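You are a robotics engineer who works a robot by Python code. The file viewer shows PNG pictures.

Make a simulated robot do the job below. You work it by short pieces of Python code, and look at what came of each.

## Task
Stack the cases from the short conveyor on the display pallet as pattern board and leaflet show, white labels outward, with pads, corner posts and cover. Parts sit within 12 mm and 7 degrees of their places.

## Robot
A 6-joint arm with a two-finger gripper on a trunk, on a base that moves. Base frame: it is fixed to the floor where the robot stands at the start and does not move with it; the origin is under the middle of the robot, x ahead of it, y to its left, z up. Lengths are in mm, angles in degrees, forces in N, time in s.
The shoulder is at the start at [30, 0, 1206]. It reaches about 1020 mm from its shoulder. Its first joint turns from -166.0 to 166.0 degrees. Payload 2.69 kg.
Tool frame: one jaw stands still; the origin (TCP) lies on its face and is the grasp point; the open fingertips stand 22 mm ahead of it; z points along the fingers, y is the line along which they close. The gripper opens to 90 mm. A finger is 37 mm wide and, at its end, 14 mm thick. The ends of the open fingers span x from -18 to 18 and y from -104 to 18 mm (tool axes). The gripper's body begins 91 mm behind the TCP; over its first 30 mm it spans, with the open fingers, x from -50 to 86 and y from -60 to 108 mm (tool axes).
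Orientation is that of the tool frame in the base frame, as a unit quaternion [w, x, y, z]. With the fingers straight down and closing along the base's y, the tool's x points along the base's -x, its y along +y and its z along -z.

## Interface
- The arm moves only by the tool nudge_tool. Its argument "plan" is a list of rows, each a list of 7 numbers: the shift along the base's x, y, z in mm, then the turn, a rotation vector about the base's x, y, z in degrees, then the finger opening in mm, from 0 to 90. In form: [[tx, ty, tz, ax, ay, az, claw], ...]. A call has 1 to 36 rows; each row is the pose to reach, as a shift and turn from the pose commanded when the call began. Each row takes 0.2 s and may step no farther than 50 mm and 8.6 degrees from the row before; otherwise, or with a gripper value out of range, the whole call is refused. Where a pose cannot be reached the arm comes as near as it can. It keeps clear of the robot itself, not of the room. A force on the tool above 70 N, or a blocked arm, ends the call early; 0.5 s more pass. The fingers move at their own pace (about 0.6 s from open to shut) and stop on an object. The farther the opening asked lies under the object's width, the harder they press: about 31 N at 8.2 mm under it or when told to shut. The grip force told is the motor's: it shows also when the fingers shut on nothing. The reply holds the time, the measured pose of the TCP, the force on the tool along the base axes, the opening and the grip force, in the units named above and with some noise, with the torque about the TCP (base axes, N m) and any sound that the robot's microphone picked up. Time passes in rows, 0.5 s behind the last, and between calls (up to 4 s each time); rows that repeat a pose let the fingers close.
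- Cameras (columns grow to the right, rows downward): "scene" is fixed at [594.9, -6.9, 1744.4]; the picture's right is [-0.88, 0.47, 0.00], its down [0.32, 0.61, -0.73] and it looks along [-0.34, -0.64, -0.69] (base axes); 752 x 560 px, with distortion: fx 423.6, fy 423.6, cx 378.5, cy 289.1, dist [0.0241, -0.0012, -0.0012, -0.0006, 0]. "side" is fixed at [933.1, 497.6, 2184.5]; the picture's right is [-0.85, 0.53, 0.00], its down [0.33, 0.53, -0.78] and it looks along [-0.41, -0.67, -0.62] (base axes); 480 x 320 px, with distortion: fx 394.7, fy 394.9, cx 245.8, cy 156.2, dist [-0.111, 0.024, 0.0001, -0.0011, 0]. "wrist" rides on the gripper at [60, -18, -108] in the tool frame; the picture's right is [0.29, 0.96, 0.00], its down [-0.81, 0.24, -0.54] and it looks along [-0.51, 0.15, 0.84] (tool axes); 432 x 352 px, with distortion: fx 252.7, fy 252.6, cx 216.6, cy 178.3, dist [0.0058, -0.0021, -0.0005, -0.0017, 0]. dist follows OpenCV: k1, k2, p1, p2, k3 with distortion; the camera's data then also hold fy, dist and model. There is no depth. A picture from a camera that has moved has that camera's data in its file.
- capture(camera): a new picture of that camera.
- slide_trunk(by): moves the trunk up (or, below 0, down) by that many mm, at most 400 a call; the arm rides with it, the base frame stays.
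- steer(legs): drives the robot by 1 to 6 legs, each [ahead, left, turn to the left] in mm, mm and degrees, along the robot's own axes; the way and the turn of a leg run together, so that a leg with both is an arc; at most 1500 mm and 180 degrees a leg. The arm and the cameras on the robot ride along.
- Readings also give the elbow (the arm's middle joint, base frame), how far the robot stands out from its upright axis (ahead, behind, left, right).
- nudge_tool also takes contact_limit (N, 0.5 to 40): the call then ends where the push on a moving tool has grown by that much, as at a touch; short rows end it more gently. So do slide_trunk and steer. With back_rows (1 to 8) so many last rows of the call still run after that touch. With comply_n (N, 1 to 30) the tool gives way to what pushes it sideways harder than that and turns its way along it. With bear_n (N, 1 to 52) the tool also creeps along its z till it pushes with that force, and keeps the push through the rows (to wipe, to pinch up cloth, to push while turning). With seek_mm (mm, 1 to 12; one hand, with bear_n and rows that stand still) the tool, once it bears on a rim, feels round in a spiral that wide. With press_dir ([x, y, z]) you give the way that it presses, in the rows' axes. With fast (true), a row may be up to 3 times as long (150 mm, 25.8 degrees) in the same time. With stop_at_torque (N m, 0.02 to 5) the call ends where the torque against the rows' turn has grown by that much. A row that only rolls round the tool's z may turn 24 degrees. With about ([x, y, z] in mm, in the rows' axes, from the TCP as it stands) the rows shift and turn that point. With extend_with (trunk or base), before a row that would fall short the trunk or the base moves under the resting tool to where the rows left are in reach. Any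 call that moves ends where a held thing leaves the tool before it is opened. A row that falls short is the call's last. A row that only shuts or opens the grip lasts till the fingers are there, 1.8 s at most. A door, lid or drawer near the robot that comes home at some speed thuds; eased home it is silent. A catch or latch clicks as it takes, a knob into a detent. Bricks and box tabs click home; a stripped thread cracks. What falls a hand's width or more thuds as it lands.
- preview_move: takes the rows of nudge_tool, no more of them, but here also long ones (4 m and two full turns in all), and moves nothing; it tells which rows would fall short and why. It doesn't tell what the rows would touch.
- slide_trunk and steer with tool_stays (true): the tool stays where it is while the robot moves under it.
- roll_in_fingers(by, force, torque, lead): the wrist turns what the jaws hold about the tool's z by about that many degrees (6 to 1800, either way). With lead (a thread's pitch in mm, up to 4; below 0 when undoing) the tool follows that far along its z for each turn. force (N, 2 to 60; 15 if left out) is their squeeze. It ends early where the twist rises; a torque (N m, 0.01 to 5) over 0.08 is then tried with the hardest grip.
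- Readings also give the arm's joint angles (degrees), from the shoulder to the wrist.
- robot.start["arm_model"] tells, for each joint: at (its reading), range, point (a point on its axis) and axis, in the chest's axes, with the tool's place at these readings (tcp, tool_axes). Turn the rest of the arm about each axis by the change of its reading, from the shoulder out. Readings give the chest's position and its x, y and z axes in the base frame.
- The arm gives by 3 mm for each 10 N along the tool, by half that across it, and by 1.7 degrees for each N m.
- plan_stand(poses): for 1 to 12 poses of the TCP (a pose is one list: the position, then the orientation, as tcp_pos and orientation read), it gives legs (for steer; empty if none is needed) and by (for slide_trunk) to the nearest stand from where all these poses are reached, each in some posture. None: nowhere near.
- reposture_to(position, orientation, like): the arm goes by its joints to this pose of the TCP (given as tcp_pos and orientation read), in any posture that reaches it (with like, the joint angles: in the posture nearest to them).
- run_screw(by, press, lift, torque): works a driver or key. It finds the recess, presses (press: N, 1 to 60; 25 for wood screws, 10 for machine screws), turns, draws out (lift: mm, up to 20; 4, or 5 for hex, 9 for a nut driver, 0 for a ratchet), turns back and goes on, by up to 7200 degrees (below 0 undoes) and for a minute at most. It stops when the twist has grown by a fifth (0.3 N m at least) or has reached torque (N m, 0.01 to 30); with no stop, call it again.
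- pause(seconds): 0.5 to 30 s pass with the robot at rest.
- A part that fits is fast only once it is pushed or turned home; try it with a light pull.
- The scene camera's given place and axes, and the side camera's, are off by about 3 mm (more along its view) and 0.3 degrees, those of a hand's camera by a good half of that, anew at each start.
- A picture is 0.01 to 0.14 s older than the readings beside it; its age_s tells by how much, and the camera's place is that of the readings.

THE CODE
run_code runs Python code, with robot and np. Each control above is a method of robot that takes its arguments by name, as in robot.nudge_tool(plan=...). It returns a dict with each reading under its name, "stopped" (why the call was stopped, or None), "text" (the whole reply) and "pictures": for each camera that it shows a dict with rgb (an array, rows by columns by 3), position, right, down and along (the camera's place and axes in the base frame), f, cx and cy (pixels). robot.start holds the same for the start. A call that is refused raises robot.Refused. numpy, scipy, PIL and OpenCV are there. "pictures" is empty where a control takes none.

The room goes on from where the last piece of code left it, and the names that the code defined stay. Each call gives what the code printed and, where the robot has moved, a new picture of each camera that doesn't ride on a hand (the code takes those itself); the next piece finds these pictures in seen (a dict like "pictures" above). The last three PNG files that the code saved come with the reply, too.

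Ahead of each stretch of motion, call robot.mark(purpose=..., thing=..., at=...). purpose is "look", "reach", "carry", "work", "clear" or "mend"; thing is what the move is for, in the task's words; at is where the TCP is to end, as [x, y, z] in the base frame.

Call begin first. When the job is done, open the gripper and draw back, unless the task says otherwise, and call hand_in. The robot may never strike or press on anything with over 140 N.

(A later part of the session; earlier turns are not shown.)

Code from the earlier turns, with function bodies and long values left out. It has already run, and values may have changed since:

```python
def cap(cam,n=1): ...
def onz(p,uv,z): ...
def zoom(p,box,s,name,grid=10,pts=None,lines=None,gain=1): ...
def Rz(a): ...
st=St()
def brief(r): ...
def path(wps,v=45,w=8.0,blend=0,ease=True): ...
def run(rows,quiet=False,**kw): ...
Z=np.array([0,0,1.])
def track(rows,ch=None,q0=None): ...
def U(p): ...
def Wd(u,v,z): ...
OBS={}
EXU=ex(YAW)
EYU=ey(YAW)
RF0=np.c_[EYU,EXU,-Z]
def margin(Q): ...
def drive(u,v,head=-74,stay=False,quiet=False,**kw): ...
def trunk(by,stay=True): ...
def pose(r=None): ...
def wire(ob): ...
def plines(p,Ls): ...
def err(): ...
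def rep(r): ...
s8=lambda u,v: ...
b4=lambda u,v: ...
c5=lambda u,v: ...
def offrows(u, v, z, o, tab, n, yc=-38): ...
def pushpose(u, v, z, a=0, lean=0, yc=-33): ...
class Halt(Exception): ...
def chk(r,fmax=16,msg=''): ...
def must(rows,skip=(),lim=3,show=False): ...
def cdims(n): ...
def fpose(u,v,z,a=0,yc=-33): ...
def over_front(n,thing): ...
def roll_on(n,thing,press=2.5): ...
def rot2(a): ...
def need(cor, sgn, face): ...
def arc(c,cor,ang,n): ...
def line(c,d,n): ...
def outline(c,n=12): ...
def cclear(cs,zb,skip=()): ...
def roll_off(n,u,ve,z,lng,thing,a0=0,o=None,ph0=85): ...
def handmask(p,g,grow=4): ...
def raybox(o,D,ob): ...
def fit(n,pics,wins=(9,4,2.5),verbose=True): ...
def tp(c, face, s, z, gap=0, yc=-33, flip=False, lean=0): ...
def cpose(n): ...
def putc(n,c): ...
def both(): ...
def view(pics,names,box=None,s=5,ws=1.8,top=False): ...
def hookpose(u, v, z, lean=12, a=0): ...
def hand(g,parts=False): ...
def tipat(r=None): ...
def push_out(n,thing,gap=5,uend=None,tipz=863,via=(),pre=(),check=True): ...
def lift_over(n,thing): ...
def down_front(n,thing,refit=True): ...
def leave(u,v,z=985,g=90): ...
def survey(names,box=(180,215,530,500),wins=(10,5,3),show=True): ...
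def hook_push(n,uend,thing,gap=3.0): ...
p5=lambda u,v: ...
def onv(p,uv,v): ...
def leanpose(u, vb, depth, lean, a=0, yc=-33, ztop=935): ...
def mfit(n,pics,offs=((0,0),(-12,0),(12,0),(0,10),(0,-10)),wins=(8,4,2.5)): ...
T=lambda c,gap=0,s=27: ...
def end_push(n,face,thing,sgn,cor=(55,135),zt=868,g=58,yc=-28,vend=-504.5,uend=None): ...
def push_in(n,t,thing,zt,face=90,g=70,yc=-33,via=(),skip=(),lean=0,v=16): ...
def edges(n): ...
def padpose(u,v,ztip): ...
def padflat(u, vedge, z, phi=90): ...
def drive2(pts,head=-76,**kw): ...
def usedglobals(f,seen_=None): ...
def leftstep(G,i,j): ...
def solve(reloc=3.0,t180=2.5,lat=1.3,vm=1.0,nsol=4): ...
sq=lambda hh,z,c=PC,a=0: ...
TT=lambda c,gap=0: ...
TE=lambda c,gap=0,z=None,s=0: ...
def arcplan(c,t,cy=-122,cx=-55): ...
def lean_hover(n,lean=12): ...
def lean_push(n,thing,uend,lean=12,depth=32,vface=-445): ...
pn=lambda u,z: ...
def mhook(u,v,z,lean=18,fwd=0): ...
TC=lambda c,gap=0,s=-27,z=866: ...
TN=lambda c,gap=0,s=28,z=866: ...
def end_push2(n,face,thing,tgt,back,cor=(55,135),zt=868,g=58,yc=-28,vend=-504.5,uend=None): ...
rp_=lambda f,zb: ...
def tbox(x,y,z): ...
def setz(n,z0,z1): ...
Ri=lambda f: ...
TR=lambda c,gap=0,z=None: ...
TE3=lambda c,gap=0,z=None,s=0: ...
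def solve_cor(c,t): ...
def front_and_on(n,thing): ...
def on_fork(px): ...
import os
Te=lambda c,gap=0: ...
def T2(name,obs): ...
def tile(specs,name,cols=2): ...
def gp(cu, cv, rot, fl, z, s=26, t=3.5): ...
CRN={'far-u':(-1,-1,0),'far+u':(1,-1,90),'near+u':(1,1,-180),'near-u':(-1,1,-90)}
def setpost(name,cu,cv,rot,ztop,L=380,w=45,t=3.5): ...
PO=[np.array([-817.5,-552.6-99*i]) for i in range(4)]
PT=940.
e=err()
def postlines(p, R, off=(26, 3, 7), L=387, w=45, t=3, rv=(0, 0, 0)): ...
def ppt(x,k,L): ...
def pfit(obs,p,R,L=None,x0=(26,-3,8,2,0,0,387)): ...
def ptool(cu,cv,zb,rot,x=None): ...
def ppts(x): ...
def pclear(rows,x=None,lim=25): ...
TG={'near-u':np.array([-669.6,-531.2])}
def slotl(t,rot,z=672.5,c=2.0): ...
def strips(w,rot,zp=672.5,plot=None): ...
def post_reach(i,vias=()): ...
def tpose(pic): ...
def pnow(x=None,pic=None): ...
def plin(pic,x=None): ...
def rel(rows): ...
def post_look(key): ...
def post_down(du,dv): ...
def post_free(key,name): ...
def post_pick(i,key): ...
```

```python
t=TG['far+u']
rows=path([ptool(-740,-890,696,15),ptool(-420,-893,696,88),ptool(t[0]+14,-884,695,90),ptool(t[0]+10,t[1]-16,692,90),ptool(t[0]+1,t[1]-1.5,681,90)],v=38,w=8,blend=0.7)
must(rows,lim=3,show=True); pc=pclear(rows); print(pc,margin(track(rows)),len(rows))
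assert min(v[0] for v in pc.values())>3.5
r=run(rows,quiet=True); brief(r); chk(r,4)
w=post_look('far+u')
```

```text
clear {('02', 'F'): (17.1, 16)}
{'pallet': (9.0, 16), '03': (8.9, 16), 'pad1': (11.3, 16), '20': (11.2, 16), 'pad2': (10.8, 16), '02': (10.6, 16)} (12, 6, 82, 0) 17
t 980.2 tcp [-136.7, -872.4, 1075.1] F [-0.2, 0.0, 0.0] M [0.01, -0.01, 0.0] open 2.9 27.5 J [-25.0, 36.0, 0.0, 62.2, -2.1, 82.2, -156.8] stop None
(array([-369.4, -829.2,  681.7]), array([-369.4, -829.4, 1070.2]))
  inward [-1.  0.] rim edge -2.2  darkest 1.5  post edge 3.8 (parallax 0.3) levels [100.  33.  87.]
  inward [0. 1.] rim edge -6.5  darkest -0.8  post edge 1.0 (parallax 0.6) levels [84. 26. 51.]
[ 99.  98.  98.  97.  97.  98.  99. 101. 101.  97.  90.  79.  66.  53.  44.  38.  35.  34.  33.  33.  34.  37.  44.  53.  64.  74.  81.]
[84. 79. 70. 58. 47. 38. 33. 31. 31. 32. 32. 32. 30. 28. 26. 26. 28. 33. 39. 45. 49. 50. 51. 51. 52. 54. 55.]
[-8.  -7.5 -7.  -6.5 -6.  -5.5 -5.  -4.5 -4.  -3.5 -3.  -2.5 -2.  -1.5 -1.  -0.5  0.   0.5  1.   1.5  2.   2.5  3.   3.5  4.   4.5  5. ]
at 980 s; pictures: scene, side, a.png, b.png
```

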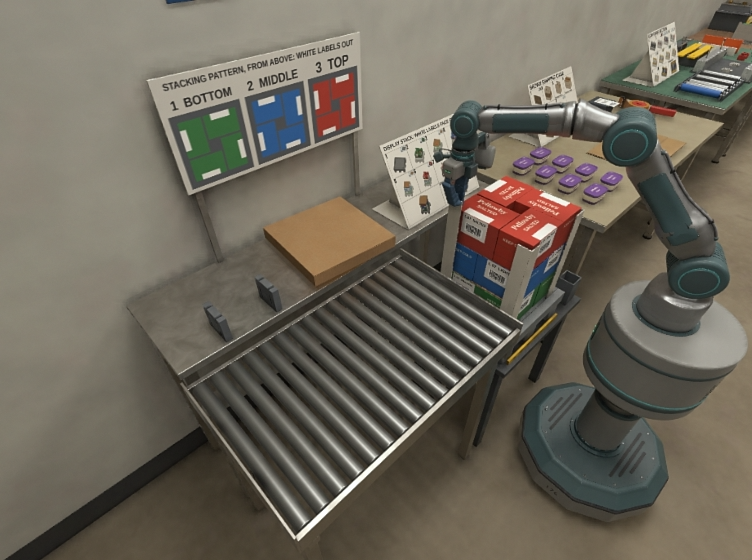

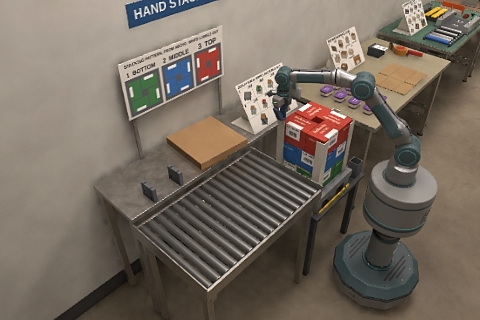

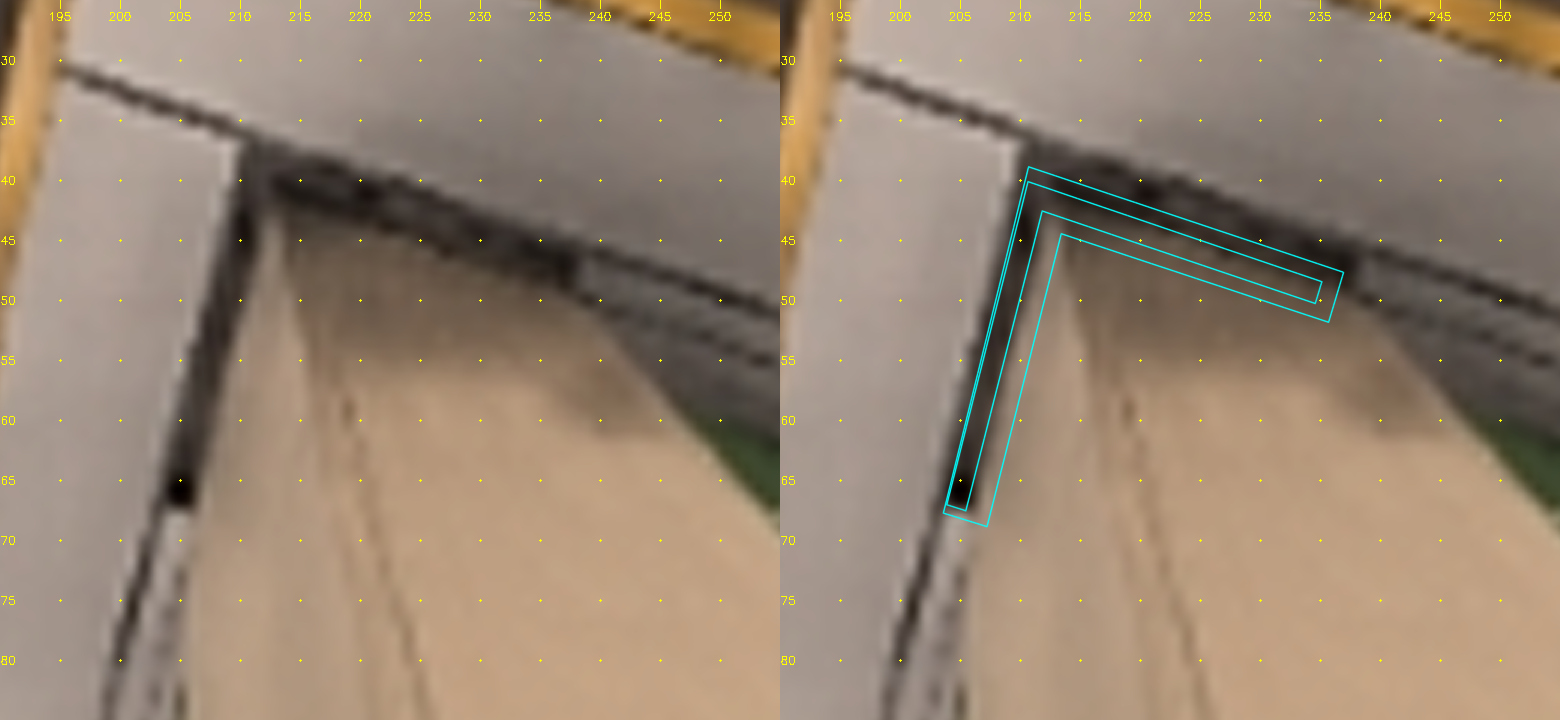

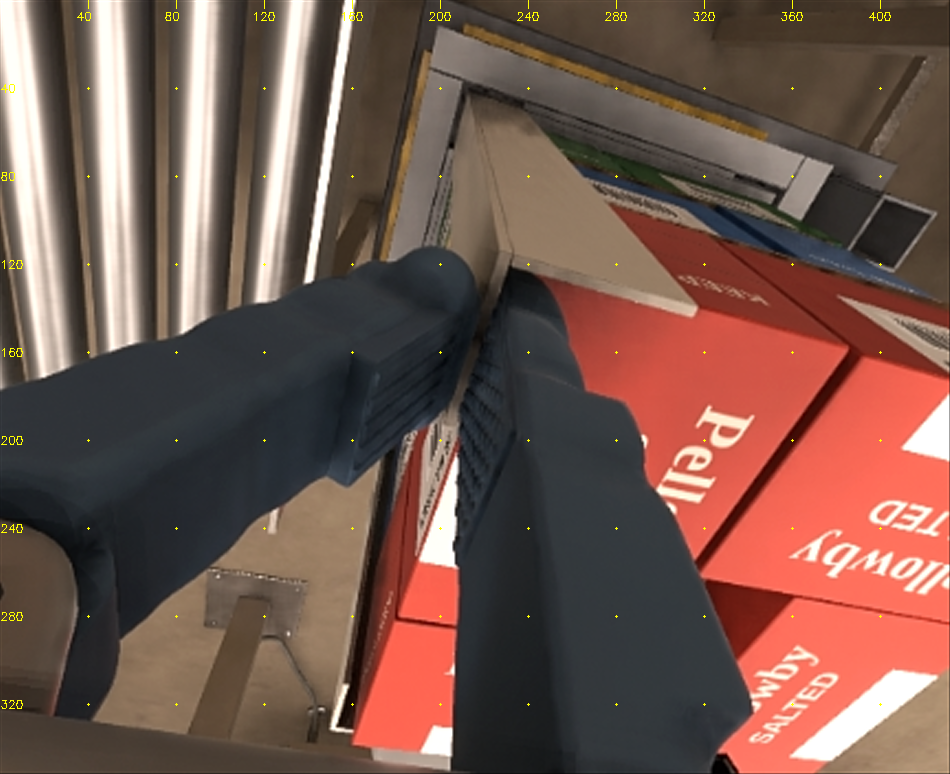

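```python
p0=st.p.copy(); d=EXU*3.6-EYU*4.8
r=run([(p0+d*.6-Z*1,st.R,0),(p0+d-Z*3,st.R,0)],quiet=True); brief(r)
w=post_look('far+u')
```

```text
t 981.0 tcp [-133.4, -875.6, 1067.9] F [0.5, -0.4, -1.5] M [0.0, 0.04, 0.0] open 2.9 28.2 J [-25.1, 36.8, 0.0, 61.5, -2.1, 82.1, -156.6] stop None
(array([-365.5, -832.3,  676.3]), array([-365.6, -833. , 1064.8]))
  inward [-1.  0.] rim edge 1.0  darkest 2.8  post edge 4.2 (parallax 0.1) levels [95. 19. 87.]
  inward [0. 1.] rim edge -2.5  darkest -0.8  post edge 0.8 (parallax 0.3) levels [71. 23. 54.]
[94. 94. 94. 94. 93. 93. 93. 92. 92. 92. 92. 93. 94. 95. 94. 91. 82. 70. 54. 39. 26. 20. 21. 32. 47. 64. 78.]
[74. 74. 73. 72. 71. 71. 71. 71. 69. 65. 56. 46. 36. 28. 24. 24. 27. 34. 41. 47. 51. 53. 54. 54. 54. 54. 54.]
[-8.  -7.5 -7.  -6.5 -6.  -5.5 -5.  -4.5 -4.  -3.5 -3.  -2.5 -2.  -1.5 -1.  -0.5  0.   0.5  1.   1.5  2.   2.5  3.   3.5  4.   4.5  5. ]
at 981 s; pictures: scene, side, a.png, b.png
```

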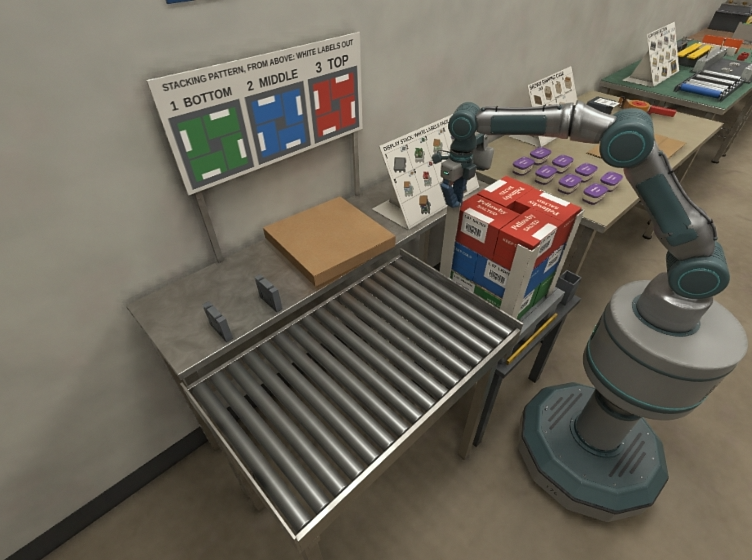

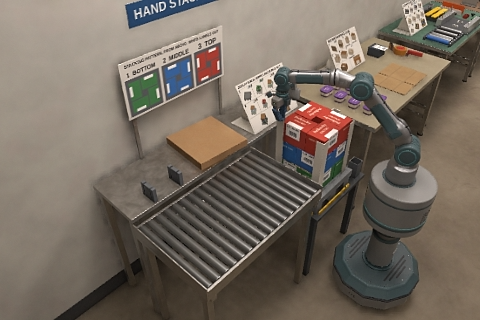

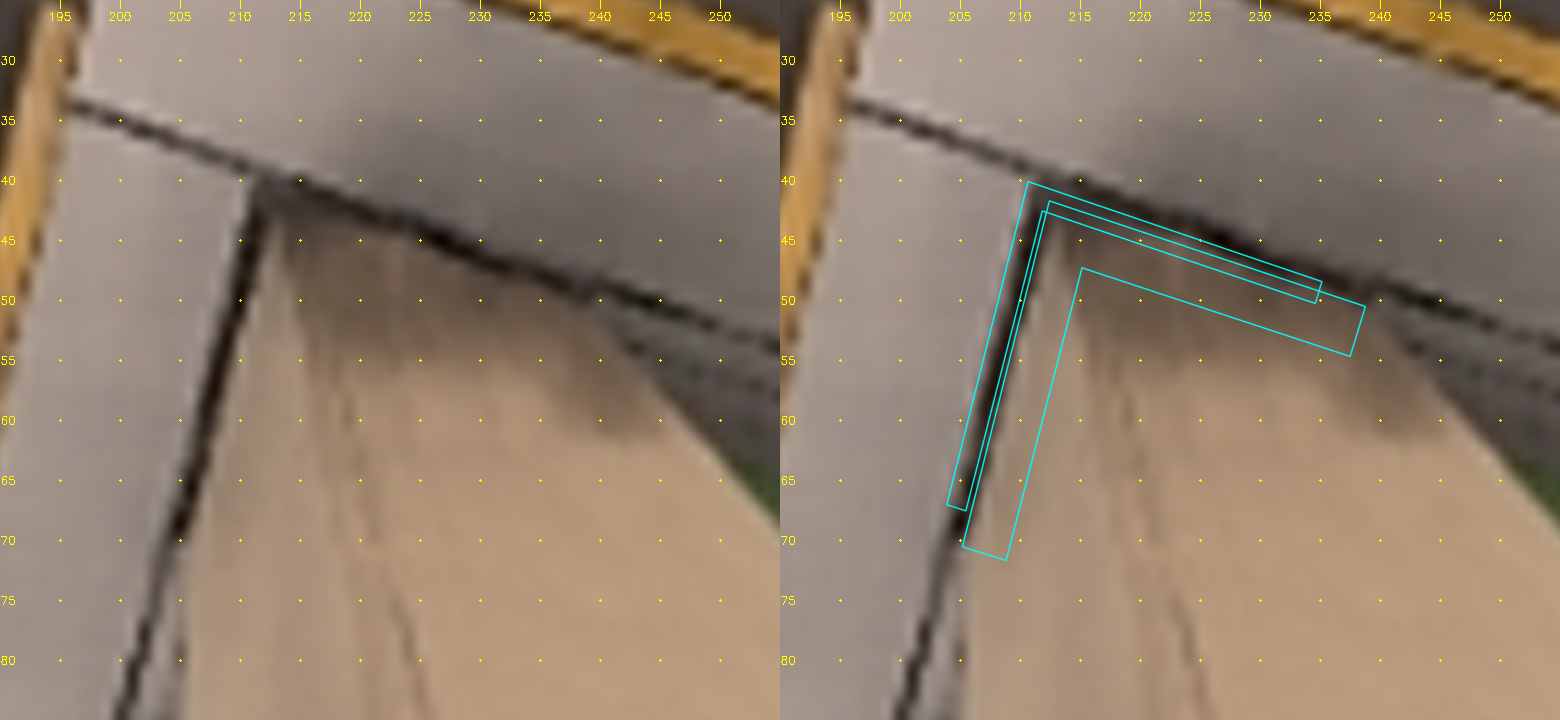

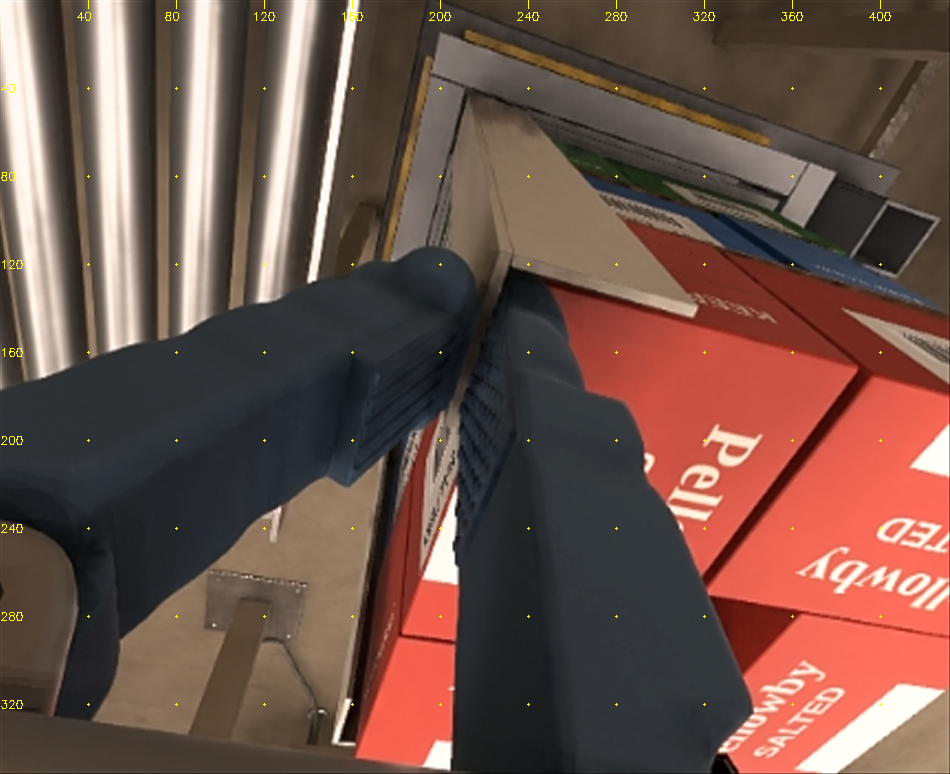

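```python
def post_down(du,dv,steps=(1,3,6,9,12,15,18,21,23)):
    p0=st.p.copy(); d=EXU*du+EYU*dv
    rows=[(p0+d*min(1,k/2+.6)-Z*dz_,st.R,0) for k,dz_ in enumerate(steps)]
    r=run(rows,quiet=True,contact_limit=2.5); brief(r); w=cap('wrist',4); b,_=pnow(pic=w); print(b,U(r['tcp_pos']))
    tile([(w,(190,25,255,85),10,1.5),(w,(150,20,350,200),3.4,1.1)],'a.png'); return b
b=post_down(0.9,-1.0,(0.5,3,6,9,12,15,18))
```

```text
t 983.0 tcp [-133.1, -878.6, 1054.6] F [0.1, -0.2, -1.0] M [0.13, 0.02, 0.01] open 2.9 27.8 J [-24.9, 37.4, 0.0, 62.5, -2.1, 80.6, -156.8] stop stopped in row 7: the force on the tool changed by as much as was asked; the commanded pose now lies on the row's line, as far along as the tool got
[-365.1 -833.6  663. ] [-370.1 -807.9 1054.6]
at 983 s; pictures: scene, side, a.png
```

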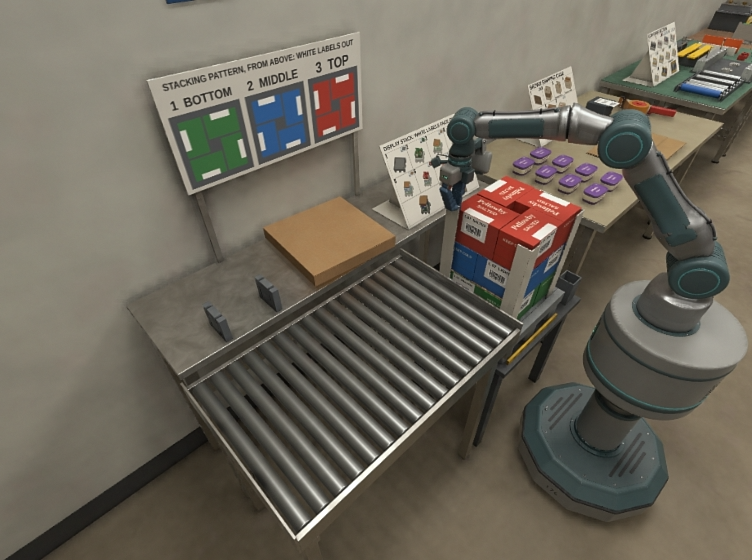

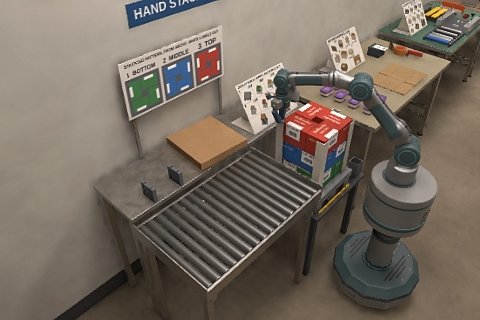

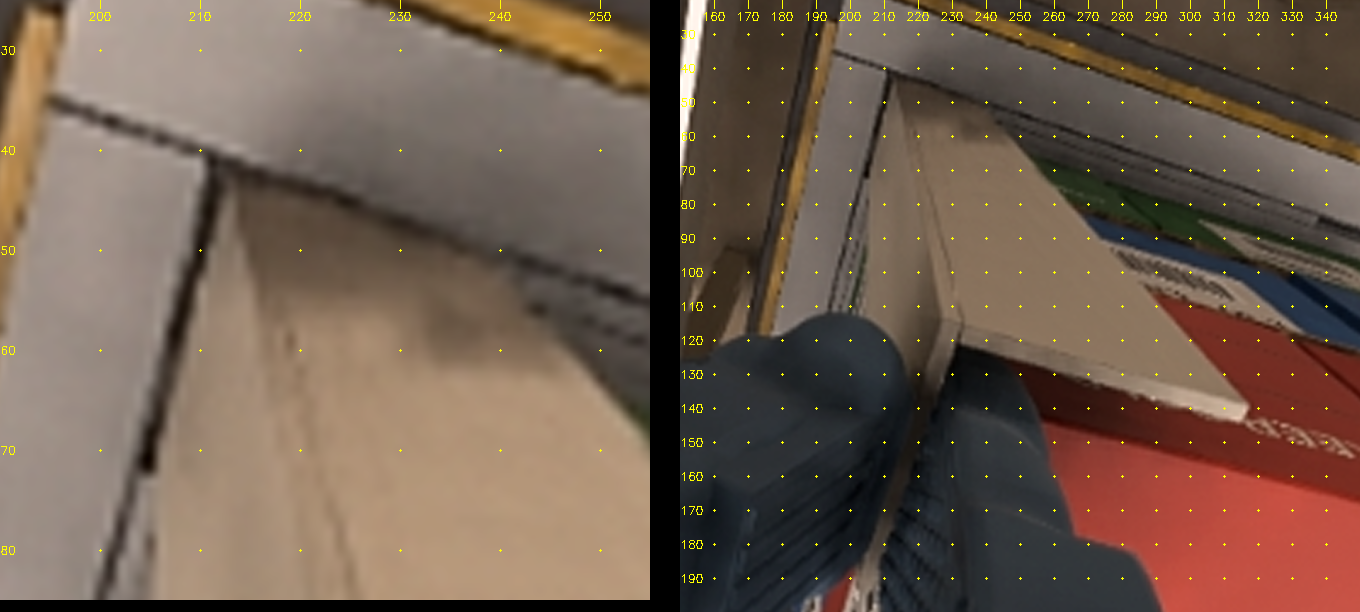

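```python
TG['far+u']=np.array([-369.5,-831.5]); TG['far-u']=np.array([-669.5,-831.5])
w=post_free('far+u','q2')
for z in (1020,1025): print(z,U(onz(w,[(229.5,95.5)],z))[:,:2].round(1).tolist())
```

```text
t 983.5 tcp [-132.9, -877.8, 1056.8] F [-0.4, 0.0, 0.4] M [0.0, 0.03, -0.01] open 7.6 0.1 J [-24.9, 37.4, 0.0, 62.4, -2.1, 80.8, -156.8] stop None
1020 [[-370.2, -834.7]]
1025 [[-369.4, -835.8]]
at 984 s; pictures: scene, side, a.png
```

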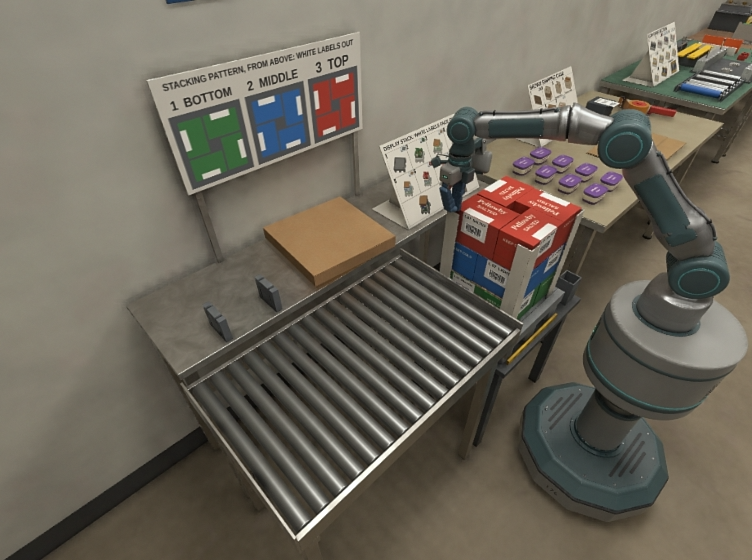

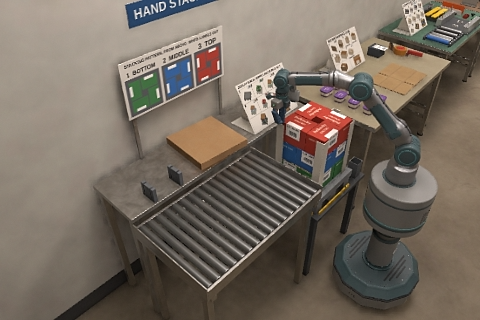

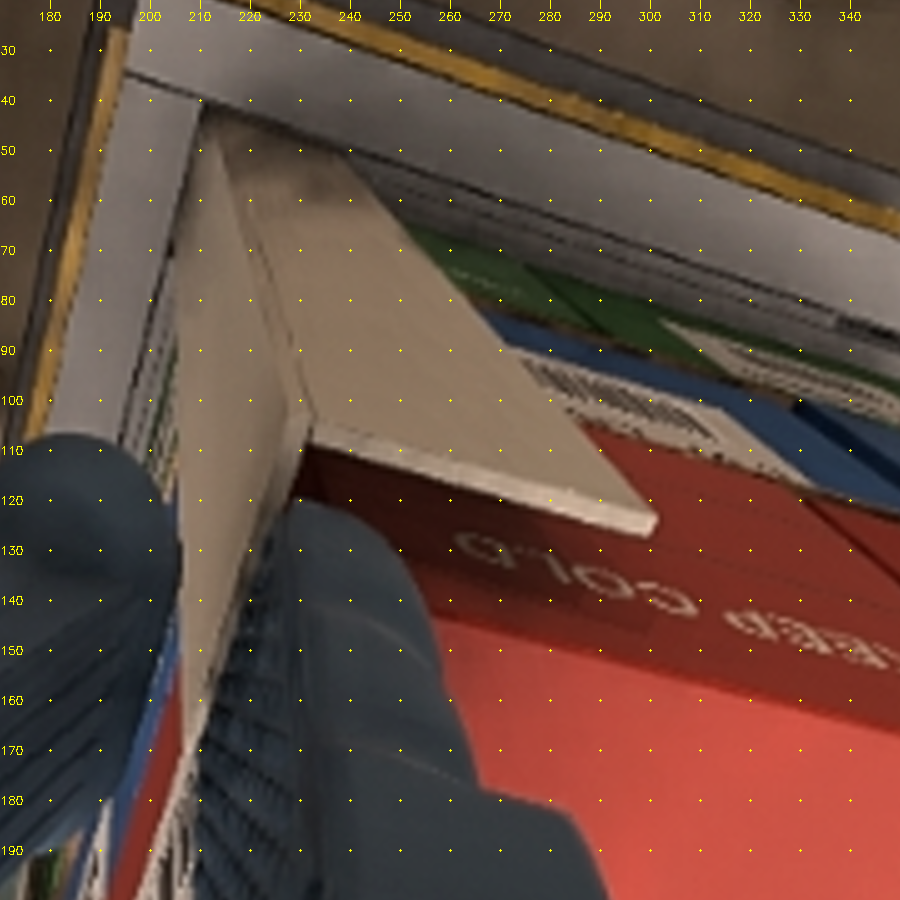

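```python
W_far=w
Ls=[]
for k in ('02','10','20','01','03','00'):
    c,h,a=OBS[k]; Ls.append(wire(OBS[k])[1])
zoom(w,(230,40,432,200),7,'a.png',10,gain=1.7,lines=plines(w,Ls))
print('red far edge',U(onz(w,[(260,145),(300,155),(349,167)],1033))[:,:2])
print('rim line',U(onz(w,[(198,35.5),(280,62.5),(335,81.5)],672.5))[:,:2])
```

```text
red far edge [[-393.3 -816.3]
 [-418.3 -816.7]
 [-451.1 -817.2]]
rim line [[-343.4 -834.1]
 [-494.6 -834.9]
 [-608.5 -833.9]]
at 984 s; pictures: a.png
```

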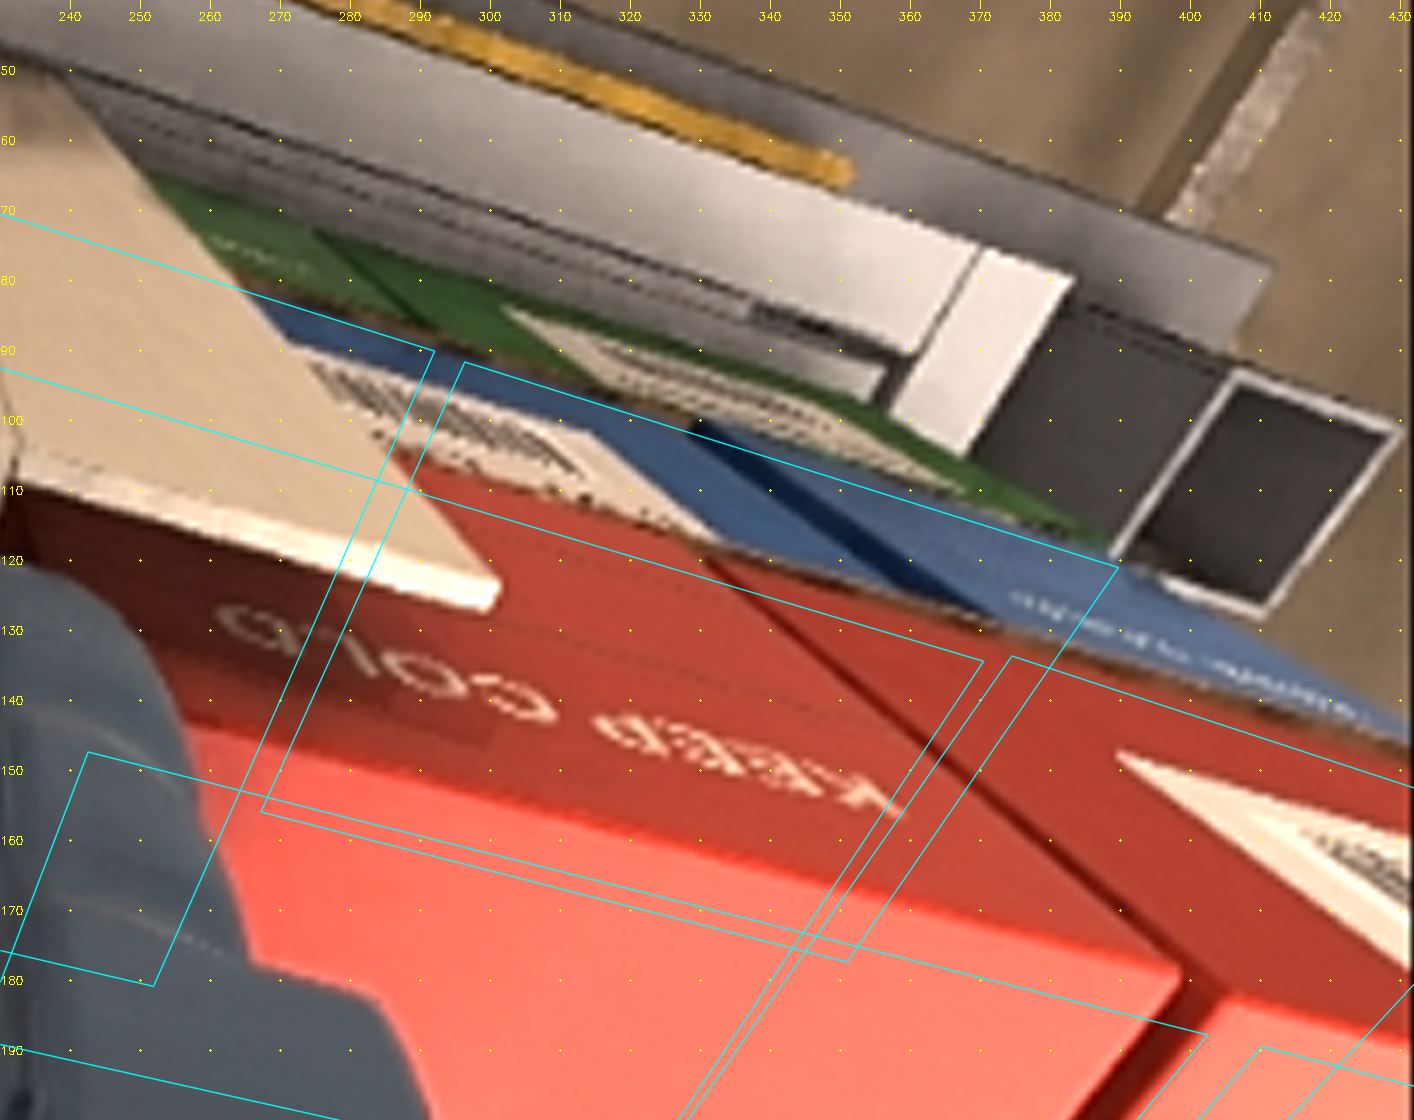

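```python
w=post_reach(2,[(st.p+Z*30,st.R,16),(Wd(-720,-760,1100),Rz(100)@RF0,26)])
```

```text
clear {('02', 'F'): (6.6, 0), ('q2X', 'F'): (18.0, 0), ('q2Y', 'F'): (18.2, 0), ('q2X', 'M'): (19.2, 0), ('q2Y', 'M'): (19.4, 0), ('p2X', 'F'): (12.1, 15), ('p2Y', 'F'): (12.1, 15)}
(15, 6, 60, 0)
at 989 s; pictures: scene, side, a.png
```

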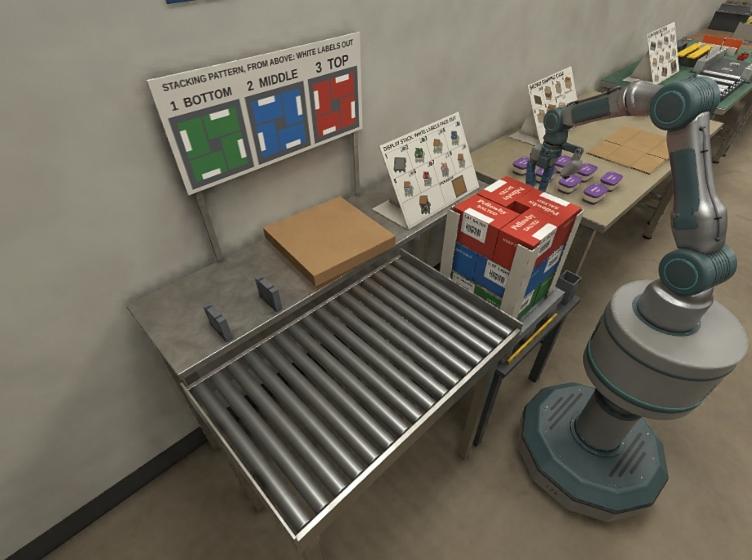

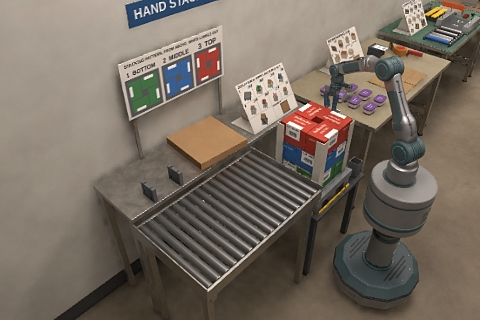

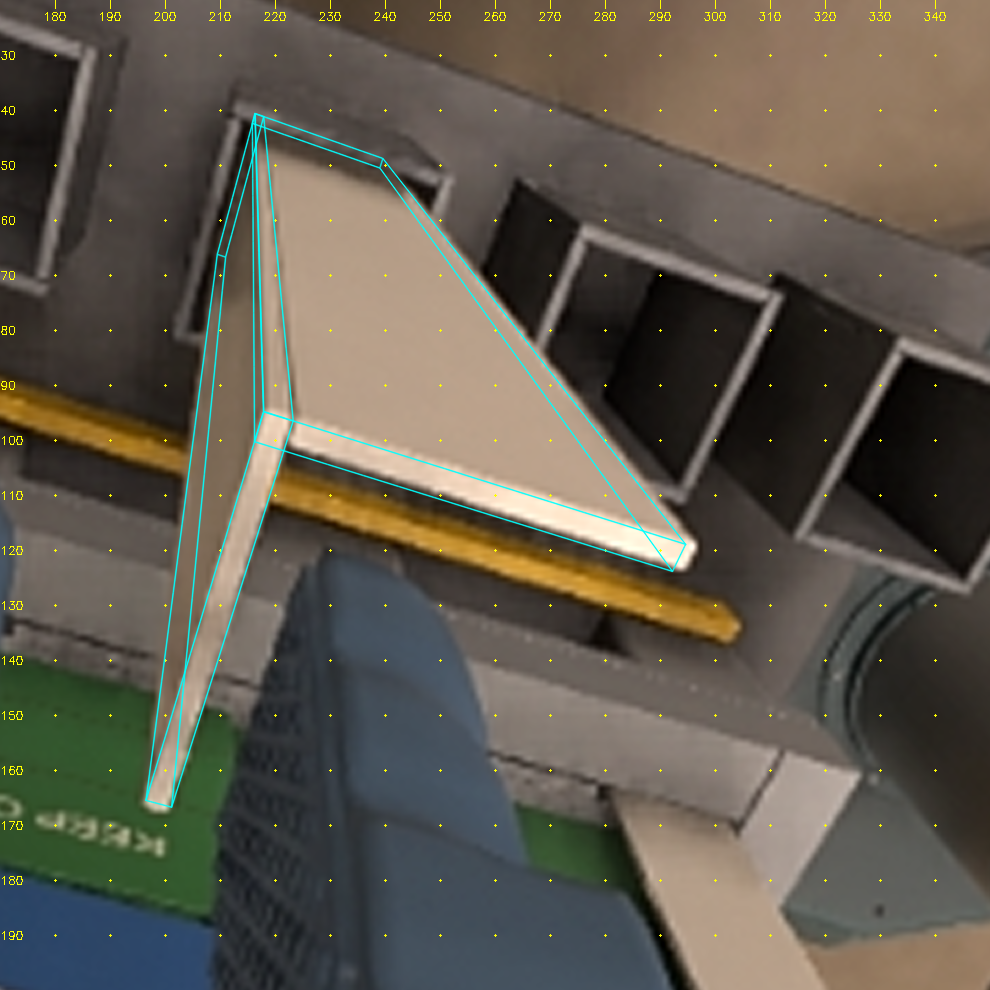

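```python
PX=np.array([27.5,-3.3,3.3,1.95,-0.35,0,388.])
w=post_pick(2,'far-u'); os.replace('a.png','c.png')
t=TG['far-u']
rows=path([ptool(-740,-838,694,0),ptool(t[0]-18,t[1]-14,692,0),ptool(t[0]-0.5,t[1]-0.5,681,0)],v=36,w=8,blend=0.7)
must(rows,lim=3,show=True); pc=pclear(rows); print(pc,margin(track(rows)),len(rows))
assert min(v[0] for v in pc.values())>3.5
r=run(rows,quiet=True); brief(r); chk(r,4)
w=post_look('far-u')
```

```text
clear {('p2X', 'F'): (3.5, 2), ('p2Y', 'F'): (4.2, 1), ('p2X', 'M'): (13.7, 2), ('p2Y', 'M'): (14.3, 2)}
t 990.6 tcp [-555.3, -934.4, 952.5] F [0.1, 0.1, 7.4] M [-0.05, -0.02, -0.01] open 0.0 22.0 J [15.4, 30.2, 0.0, 91.4, -1.0, 59.9, -107.5] stop None
[-791.3 -745.1  952.5] (array([-819.3, -748.7,  561.3]), array([-818.9, -748.4,  949.3]))
Traceback (most recent call last):
  File "code254", line 2, in <module>
    w=post_pick(2,'far-u'); os.replace('a.png','c.png')
  File "code247", line 8, in post_pick
    if not 1.5<r['opening']<5: raise Halt('grip')
                               ^^^^^^^^^^^^^^^^^^
Halt: grip
at 991 s; pictures: scene, side
```

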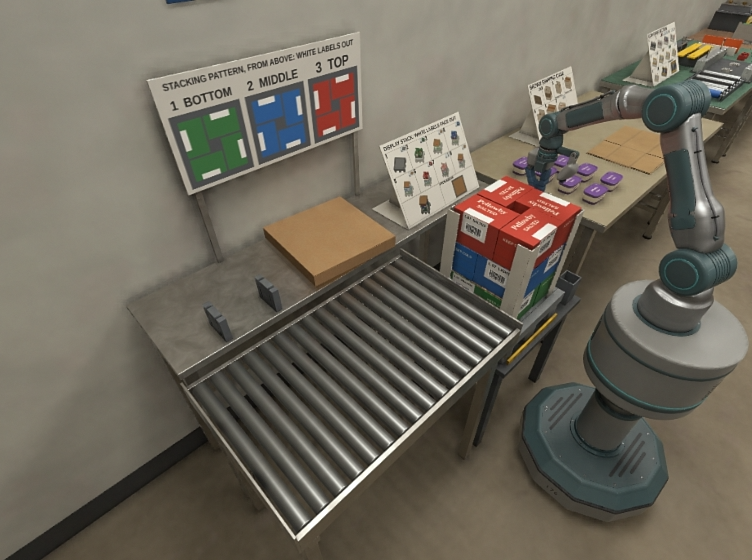

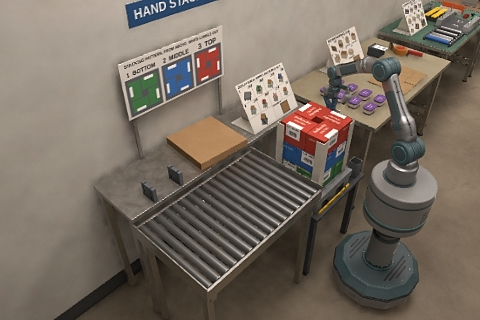

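```python
w=cap('wrist',4); Ls=[l for k in ('p2X','p2Y') for l in wire(OBS[k])]
zoom(w,(150,20,350,220),5,'a.png',10,lines=plines(w,Ls),gain=1.1); print(U(st.p),U(tpose(w)[0]))
s2=cap('scene',4); zoom(s2,(505,120,595,210),10,'b.png',10,gain=1.2)
```

```text
[-792.3 -745.4  949.5] [-792.1 -745.5  951.3]
at 991 s; pictures: a.png, b.png
```

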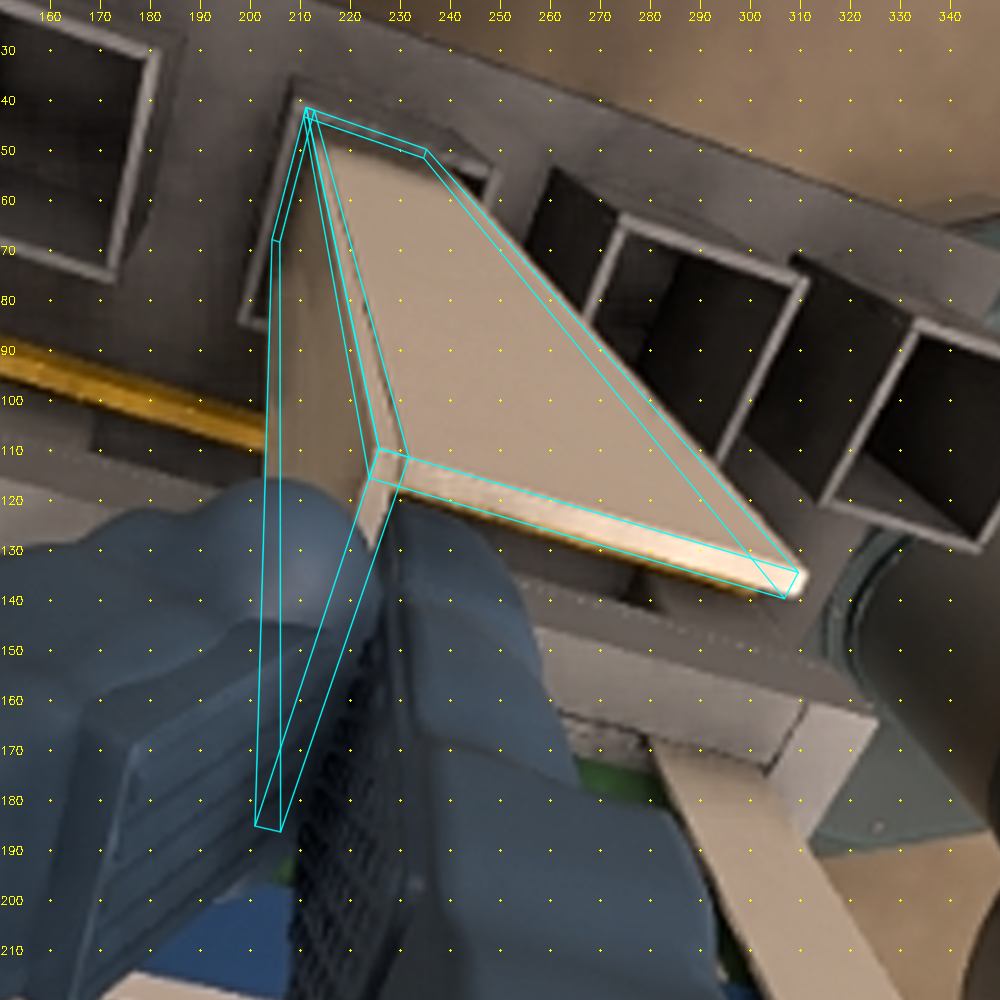

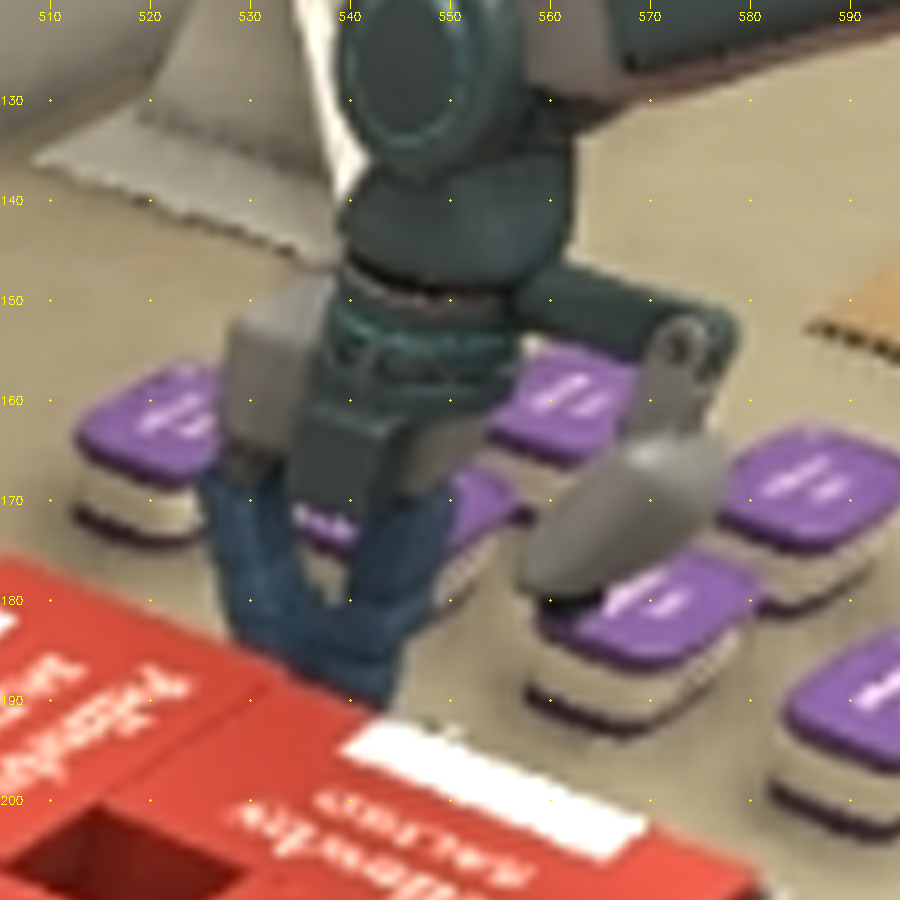

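```python
pg,Rg=gp(*PO[2],0,'X',946.3,s=26.5,t=3.3); Rg=st.R
robot.mark(purpose='mend',thing='corner post',at=list(map(float,pg)))
r=run([(st.p+EYU*1+Z*1.5,Rg,14),(pg+EYU*1.5,Rg,14),(pg+EYU*1,Rg,14)],quiet=True); brief(r); print(U(r['tcp_pos'])); chk(r,3)
e=np.clip(pg-pose()[0]+st.p-pg,-1.5,1.5)*[0,0,1]
r=run([(pg+e*.7,Rg,0),(pg+e*.7,Rg,0)],quiet=True); brief(r); print(U(r['tcp_pos']),pnow())
if not 1.5<r['opening']<5: raise Halt('grip')
for k in ('p2X','p2Y'): del OBS[k]
t=TG['far-u']
robot.mark(purpose='carry',thing='corner post',at=list(map(float,ptool(*t,664,0)[0])))
rows=path([(pg+Z*140,Rg,0)],v=32); must(rows,lim=2); r=run(rows,quiet=True); brief(r); chk(r,4)
w=cap('wrist',4); zoom(w,(170,20,350,200),5.5,'a.png',10,lines=plines(w,plin(w)),gain=1.1)
```

```text
t 991.5 tcp [-554.1, -933.6, 957.7] F [0.4, -0.5, 24.2] M [-0.37, -0.37, -0.03] open 11.8 0.1 J [15.6, 29.6, 0.0, 91.7, -0.4, 59.3, -107.9] stop None
[-790.  -744.7  957.7]
  phi -0.8 Fw [ 0.2 -0.6 24.2] Ft [ -0.2  -0.2 -24.2] Mt [0.46, -0.25, 0.03] fork [-789.9 -782.4  935.2] J [15.6, 29.6, 0.0, 91.7, -0.4, 59.3, -107.9] 
None
Traceback (most recent call last):
  File "code256", line 3, in <module>
    r=run([(st.p+EYU*1+Z*1.5,Rg,14),(pg+EYU*1.5,Rg,14),(pg+EYU*1,Rg,14)],quiet=True); brief(r); print(U(r['tcp_pos'])); chk(r,3)
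                                                                                                                        ~~~^^^^^
  File "code52", line 4, in chk
    if r['stopped'] or np.linalg.norm(r['force'])>fmax: rep(r); print(r['stopped']); raise Halt(msg)
                                                                                     ^^^^^^^^^^^^^^^
Halt
at 992 s; pictures: scene, side
```

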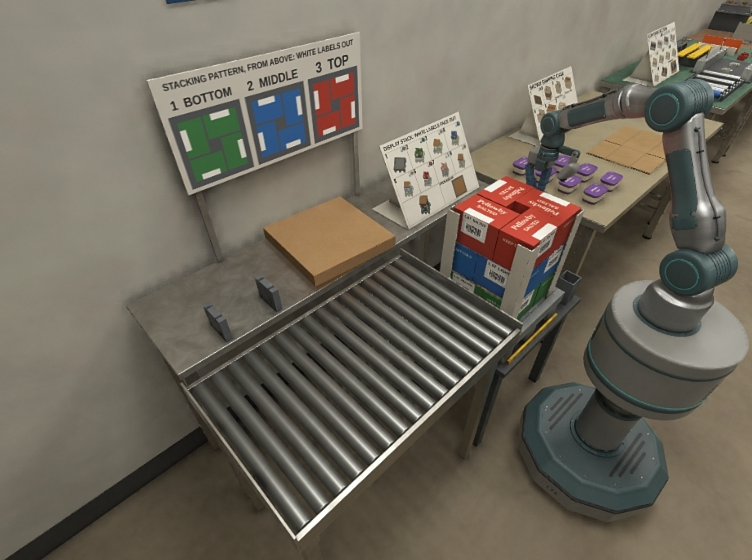

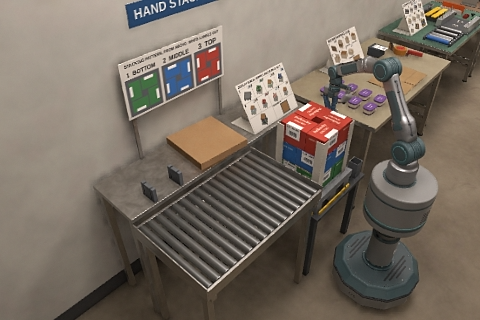

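```python
ph=pg+EYU*4+Z*30
r=run([(st.p+Z*12,Rg,14),(st.p+Z*24,Rg,14),(ph,Rg,26),(ph,Rg,26)],quiet=True); brief(r); print(U(r['tcp_pos']))
cap('wrist',3); w=cap('wrist',4); Ls=[l for k in ('p2X','p2Y') for l in wire(OBS[k])]
zoom(w,(150,20,350,220),5,'a.png',10,lines=plines(w,Ls),gain=1.1); print(U(st.p),U(tpose(w)[0]))
```

```text
t 992.6 tcp [-556.0, -930.1, 977.5] F [-0.2, -0.5, -0.1] M [0.0, -0.03, 0.0] open 26.4 0.0 J [15.4, 28.1, 0.0, 90.8, -1.0, 62.5, -107.5] stop None
[-790.8 -740.8  977.5]
[-791.7 -741.2  976.3] [-790.8 -741.6  974.6]
at 993 s; pictures: scene, side, a.png
```

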